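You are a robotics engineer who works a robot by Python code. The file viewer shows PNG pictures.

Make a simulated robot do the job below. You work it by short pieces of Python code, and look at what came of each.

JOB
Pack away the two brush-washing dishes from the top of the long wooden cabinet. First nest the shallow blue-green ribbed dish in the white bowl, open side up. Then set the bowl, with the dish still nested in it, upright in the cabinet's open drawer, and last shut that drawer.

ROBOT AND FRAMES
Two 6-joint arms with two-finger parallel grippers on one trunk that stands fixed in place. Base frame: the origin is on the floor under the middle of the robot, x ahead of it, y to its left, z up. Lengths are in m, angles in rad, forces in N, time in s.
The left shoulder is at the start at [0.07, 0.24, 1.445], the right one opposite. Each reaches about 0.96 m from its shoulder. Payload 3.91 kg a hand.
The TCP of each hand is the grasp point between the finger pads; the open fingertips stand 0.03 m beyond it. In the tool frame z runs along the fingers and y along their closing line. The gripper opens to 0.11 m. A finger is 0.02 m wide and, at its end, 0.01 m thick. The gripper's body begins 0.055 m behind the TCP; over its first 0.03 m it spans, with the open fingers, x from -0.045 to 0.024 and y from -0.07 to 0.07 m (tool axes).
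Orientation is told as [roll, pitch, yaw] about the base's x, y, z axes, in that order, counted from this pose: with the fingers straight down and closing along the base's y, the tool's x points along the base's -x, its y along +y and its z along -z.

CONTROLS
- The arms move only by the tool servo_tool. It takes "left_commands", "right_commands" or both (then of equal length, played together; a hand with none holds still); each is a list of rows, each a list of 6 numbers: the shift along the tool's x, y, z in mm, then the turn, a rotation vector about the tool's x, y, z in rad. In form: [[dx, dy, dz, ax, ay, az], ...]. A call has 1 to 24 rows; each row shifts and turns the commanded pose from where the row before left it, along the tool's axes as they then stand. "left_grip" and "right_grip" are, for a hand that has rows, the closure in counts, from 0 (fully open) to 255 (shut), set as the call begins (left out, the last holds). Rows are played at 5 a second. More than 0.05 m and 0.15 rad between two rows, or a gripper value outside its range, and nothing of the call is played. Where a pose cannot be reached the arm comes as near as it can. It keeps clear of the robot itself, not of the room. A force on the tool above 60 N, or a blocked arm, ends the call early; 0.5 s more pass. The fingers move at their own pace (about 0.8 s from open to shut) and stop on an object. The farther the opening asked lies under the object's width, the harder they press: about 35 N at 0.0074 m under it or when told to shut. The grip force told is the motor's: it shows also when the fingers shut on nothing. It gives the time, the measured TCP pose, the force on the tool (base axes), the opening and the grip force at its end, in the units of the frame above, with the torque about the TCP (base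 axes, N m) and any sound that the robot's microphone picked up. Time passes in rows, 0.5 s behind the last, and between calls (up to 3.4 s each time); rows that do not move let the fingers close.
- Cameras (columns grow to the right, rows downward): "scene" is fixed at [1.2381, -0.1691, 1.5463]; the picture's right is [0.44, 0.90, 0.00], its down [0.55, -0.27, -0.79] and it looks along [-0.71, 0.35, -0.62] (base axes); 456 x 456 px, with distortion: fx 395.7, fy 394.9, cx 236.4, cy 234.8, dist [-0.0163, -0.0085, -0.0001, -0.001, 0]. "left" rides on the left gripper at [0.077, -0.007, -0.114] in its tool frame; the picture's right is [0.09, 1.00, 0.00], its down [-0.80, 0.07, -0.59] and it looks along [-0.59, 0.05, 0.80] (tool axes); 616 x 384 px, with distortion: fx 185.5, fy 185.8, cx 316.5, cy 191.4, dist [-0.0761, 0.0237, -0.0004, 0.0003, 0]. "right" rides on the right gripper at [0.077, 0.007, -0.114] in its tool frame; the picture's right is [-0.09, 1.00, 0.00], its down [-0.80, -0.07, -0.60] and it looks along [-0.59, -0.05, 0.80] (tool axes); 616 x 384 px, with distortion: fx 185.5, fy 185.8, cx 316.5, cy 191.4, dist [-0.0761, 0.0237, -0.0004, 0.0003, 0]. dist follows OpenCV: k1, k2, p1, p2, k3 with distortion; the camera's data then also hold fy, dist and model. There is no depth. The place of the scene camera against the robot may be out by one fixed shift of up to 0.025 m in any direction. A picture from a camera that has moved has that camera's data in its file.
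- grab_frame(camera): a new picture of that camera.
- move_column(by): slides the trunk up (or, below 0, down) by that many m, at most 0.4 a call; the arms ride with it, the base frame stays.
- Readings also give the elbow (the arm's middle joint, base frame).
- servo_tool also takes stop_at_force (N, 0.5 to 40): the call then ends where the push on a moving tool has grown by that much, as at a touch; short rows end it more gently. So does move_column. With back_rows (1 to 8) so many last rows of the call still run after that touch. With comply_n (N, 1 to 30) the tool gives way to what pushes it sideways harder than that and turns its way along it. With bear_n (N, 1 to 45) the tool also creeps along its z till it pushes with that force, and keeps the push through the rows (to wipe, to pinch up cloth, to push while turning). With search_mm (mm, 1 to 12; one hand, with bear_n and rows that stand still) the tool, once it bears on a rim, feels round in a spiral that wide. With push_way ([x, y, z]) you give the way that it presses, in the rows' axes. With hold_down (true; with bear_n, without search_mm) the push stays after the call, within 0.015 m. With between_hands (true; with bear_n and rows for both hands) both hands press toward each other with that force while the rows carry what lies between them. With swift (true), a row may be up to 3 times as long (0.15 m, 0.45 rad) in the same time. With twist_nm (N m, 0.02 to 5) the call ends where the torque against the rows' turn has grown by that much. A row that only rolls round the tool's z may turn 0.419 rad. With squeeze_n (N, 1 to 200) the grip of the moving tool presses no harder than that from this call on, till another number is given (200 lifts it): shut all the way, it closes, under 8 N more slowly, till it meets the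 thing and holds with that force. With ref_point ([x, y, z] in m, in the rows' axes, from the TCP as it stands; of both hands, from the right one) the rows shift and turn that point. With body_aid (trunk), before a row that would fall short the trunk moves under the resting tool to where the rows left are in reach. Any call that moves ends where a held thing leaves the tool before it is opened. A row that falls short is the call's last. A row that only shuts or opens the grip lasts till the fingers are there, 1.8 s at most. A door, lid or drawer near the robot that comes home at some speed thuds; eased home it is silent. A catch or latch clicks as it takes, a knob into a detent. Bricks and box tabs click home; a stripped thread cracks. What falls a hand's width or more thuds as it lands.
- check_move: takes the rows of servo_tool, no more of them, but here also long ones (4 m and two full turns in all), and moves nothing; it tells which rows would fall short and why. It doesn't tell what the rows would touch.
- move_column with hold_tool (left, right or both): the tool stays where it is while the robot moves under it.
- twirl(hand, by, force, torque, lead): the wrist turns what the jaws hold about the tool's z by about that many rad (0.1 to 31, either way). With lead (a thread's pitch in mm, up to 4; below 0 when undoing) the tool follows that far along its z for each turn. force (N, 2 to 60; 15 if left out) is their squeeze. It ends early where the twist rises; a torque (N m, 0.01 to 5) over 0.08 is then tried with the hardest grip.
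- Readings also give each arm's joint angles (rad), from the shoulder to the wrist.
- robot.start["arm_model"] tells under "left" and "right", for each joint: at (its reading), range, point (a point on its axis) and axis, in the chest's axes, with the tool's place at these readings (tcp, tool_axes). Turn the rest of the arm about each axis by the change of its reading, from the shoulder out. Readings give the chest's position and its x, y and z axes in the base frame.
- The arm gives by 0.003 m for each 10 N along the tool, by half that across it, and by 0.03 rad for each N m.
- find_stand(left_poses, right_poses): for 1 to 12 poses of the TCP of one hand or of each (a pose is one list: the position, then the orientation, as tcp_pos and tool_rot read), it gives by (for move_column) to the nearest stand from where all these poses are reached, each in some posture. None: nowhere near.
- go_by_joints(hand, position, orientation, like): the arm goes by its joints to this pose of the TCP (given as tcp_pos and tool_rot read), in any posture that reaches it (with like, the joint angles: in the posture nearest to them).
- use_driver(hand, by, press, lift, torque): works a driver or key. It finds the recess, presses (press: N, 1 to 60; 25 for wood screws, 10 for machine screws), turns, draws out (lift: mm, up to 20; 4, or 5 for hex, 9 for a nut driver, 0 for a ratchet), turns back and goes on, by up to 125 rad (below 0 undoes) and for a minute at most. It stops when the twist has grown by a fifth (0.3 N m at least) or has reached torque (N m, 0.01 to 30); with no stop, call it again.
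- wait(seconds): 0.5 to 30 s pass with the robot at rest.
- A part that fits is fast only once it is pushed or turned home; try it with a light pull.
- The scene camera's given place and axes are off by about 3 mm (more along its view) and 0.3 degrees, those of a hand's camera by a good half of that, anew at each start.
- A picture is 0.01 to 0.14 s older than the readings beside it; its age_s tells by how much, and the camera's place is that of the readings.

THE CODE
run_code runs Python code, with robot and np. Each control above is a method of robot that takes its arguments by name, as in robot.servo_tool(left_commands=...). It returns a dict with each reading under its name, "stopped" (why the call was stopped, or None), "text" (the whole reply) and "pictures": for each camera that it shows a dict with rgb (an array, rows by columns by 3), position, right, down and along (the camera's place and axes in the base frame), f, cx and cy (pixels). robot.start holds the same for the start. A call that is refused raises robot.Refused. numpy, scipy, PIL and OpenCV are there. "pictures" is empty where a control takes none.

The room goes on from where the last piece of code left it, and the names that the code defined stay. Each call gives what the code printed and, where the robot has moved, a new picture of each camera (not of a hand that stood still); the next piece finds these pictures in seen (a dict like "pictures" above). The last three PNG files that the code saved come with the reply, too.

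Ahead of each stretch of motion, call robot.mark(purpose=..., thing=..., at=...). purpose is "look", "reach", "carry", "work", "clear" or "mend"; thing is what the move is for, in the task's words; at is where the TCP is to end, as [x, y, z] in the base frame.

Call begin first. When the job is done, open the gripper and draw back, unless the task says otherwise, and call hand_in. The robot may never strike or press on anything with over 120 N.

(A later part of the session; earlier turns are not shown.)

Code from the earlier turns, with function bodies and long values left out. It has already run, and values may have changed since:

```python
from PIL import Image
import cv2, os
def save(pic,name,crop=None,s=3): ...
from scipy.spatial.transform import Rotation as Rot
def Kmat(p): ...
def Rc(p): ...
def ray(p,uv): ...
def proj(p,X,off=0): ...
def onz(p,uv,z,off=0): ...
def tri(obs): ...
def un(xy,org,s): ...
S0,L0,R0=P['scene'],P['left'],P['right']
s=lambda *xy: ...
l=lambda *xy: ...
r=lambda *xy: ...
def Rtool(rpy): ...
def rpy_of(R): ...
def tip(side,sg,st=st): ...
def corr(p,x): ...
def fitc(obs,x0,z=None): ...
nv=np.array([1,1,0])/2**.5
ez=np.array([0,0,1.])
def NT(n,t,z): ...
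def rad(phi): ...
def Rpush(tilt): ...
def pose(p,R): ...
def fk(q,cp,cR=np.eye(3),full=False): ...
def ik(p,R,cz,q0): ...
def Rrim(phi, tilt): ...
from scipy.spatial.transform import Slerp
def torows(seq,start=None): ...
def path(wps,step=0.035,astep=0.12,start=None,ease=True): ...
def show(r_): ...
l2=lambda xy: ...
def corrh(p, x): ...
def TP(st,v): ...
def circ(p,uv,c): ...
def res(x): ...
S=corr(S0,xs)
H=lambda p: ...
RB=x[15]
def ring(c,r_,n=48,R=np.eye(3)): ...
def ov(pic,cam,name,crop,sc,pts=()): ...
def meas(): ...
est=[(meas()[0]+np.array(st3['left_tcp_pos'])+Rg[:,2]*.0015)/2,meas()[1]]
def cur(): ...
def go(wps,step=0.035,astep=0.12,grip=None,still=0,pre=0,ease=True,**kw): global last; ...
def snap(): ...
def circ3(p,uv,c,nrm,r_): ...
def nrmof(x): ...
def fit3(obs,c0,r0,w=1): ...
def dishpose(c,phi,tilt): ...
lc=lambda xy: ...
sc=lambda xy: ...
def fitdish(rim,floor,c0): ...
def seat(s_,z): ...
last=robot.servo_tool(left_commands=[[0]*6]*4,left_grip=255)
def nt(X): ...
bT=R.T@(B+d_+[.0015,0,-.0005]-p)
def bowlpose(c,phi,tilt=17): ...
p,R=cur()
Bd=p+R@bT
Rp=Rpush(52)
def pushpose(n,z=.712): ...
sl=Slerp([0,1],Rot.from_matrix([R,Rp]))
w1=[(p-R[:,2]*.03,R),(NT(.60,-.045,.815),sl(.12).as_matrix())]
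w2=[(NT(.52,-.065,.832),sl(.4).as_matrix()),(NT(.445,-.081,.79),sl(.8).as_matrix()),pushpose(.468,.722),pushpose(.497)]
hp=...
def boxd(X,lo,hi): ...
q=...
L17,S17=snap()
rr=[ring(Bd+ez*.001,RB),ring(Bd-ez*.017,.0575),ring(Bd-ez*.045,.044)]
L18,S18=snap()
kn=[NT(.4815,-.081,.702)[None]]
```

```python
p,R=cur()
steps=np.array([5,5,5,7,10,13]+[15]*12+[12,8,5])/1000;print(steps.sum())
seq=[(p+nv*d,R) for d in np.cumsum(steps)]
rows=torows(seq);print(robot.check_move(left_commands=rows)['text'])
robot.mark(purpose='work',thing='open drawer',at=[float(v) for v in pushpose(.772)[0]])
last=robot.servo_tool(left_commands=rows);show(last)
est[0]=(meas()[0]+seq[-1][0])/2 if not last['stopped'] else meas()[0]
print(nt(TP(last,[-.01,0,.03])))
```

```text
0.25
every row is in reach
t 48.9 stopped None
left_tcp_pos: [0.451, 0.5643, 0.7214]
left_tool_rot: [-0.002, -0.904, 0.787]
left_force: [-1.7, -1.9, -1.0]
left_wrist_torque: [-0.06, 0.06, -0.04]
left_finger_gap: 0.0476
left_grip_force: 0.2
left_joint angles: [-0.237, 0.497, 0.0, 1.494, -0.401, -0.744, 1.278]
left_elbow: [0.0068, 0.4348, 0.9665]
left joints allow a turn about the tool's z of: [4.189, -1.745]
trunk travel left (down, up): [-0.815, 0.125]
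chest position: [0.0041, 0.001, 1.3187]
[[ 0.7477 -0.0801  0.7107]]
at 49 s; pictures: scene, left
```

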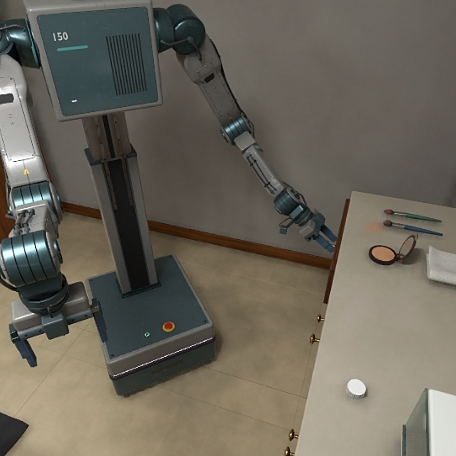

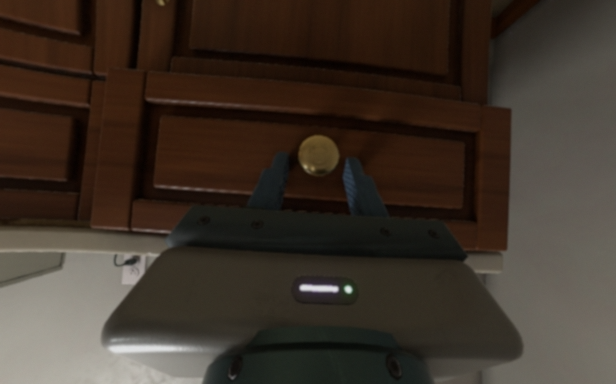

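```python
p,R=cur()
go([(p+nv*.034,R)],step=.003,ease=False,stop_at_force=9.0)
print(nt(TP(last,[-.01,0,.03])))
L19,S19=snap()
ov(L19,H(L19),'a.png',(0,0,616,300),2,[NT(.7405,-.081,.701)[None]])
```

```text
t 52.0 stopped stopped in row 12 (left hand): the force on the tool changed by as much as was asked; the commanded pose now lies on the row's line, as far along as the tool got
left_tcp_pos: [0.4681, 0.5804, 0.7222]
left_tool_rot: [-0.002, -0.901, 0.787]
left_force: [-2.6, -2.8, 0.5]
left_wrist_torque: [-0.04, 0.03, -0.03]
left_finger_gap: 0.0477
left_grip_force: 0.1
left_joint angles: [-0.185, 0.515, 0.0, 1.433, -0.36, -0.719, 1.246]
left_elbow: [0.0236, 0.4438, 0.9653]
left joints allow a turn about the tool's z of: [4.189, -1.745]
trunk travel left (down, up): [-0.815, 0.125]
chest position: [0.0034, 0.0019, 1.3198]
heard: thud
stopped in row 12 (left hand): the force on the tool changed by as much as was asked; the commanded pose now lies on the row's line, as far along as the tool got
rows 12 err [-0.0064 -0.0083 -0.    ] [-0.0047  0.0037 -0.0008]
[[ 0.7711 -0.0794  0.7114]]
at 52 s; pictures: scene, left, a.png
```

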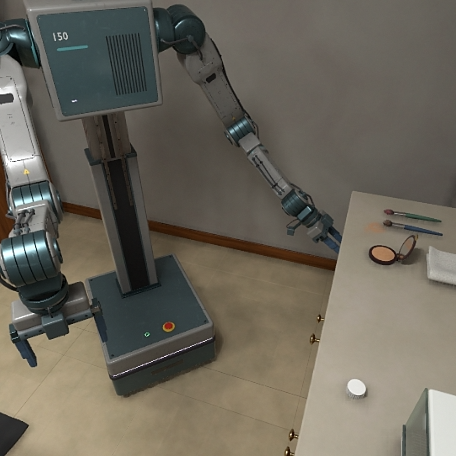

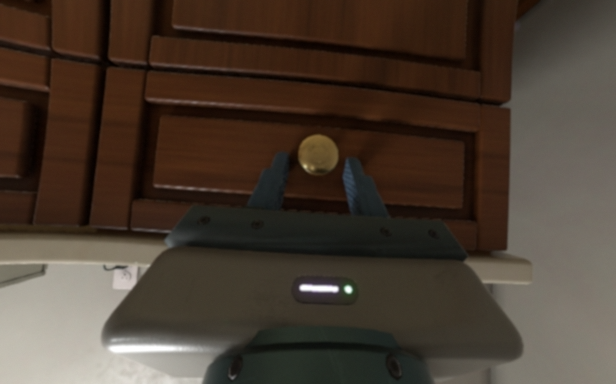

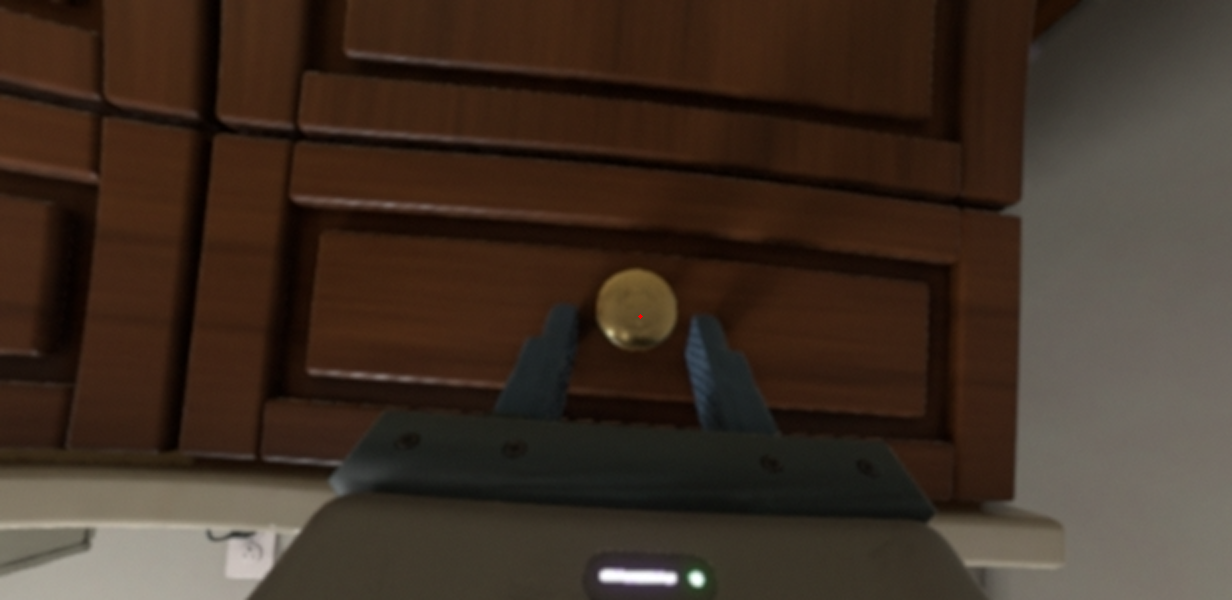

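```python
p,R=cur()
t_=p-nv*.13+ez*.05
robot.mark(purpose='clear',thing='drawer',at=[float(v) for v in t_])
go([(p-nv*.04+ez*.008,R),(t_,R)],step=.03,grip=0)
L20,S20=snap()
ov(L20,H(L20),'a.png',(0,0,616,300),2)
a=np.hstack([S0['rgb'][170:456,290:456],S20['rgb'][170:456,290:456]]).astype(np.uint8)
Image.fromarray(cv2.resize(a,None,fx=3.5,fy=3.5,interpolation=cv2.INTER_CUBIC)).save('b.png')
```

```text
t 54.4 stopped None
left_tcp_pos: [0.3765, 0.4909, 0.7725]
left_tool_rot: [0.0, -0.9, 0.785]
left_force: [-0.2, 1.0, 0.7]
left_wrist_torque: [-0.02, -0.01, 0.0]
left_finger_gap: 0.1098
left_grip_force: 0.0
left_joint angles: [-0.468, 0.459, 0.0, 1.862, -0.468, -0.934, 1.306]
left_elbow: [-0.0791, 0.4215, 0.9855]
left joints allow a turn about the tool's z of: [4.189, -1.571]
trunk travel left (down, up): [-0.815, 0.125]
chest position: [0.0036, 0.002, 1.3197]
rows 6 err [0.0003 0.0024 0.0003] [ 0.0002  0.0016 -0.0004]
at 54 s; pictures: scene, left, a.png, b.png
```

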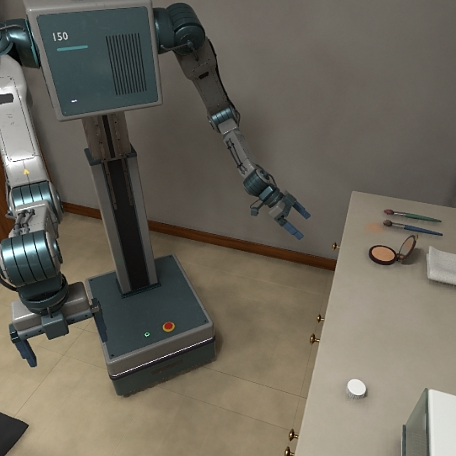

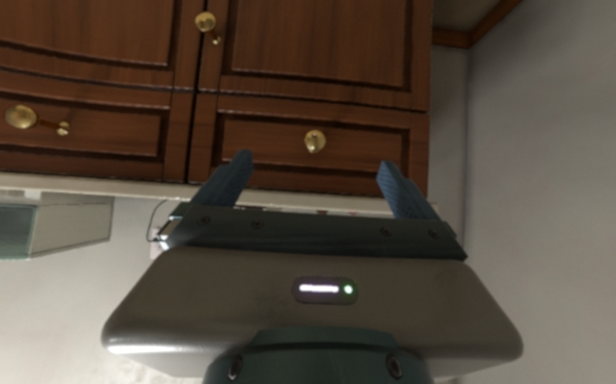

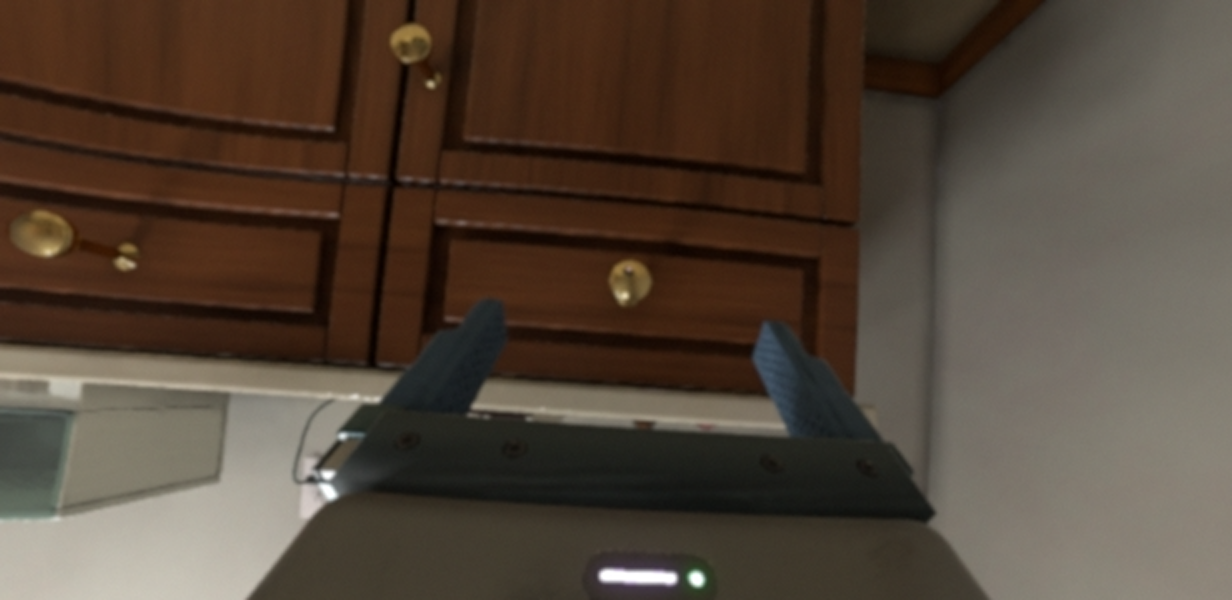

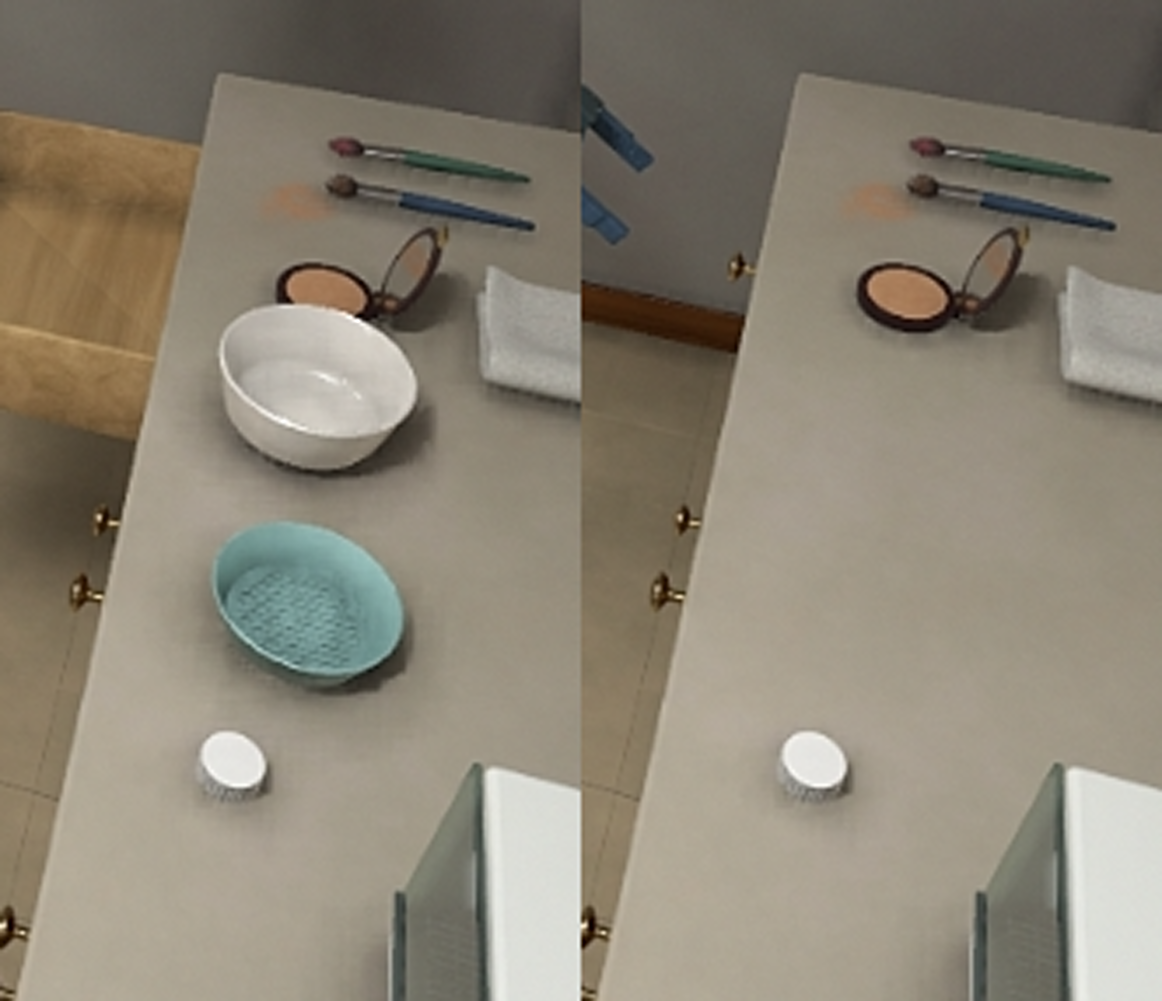

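Request:
hand_in()

```text
Handed in.
```

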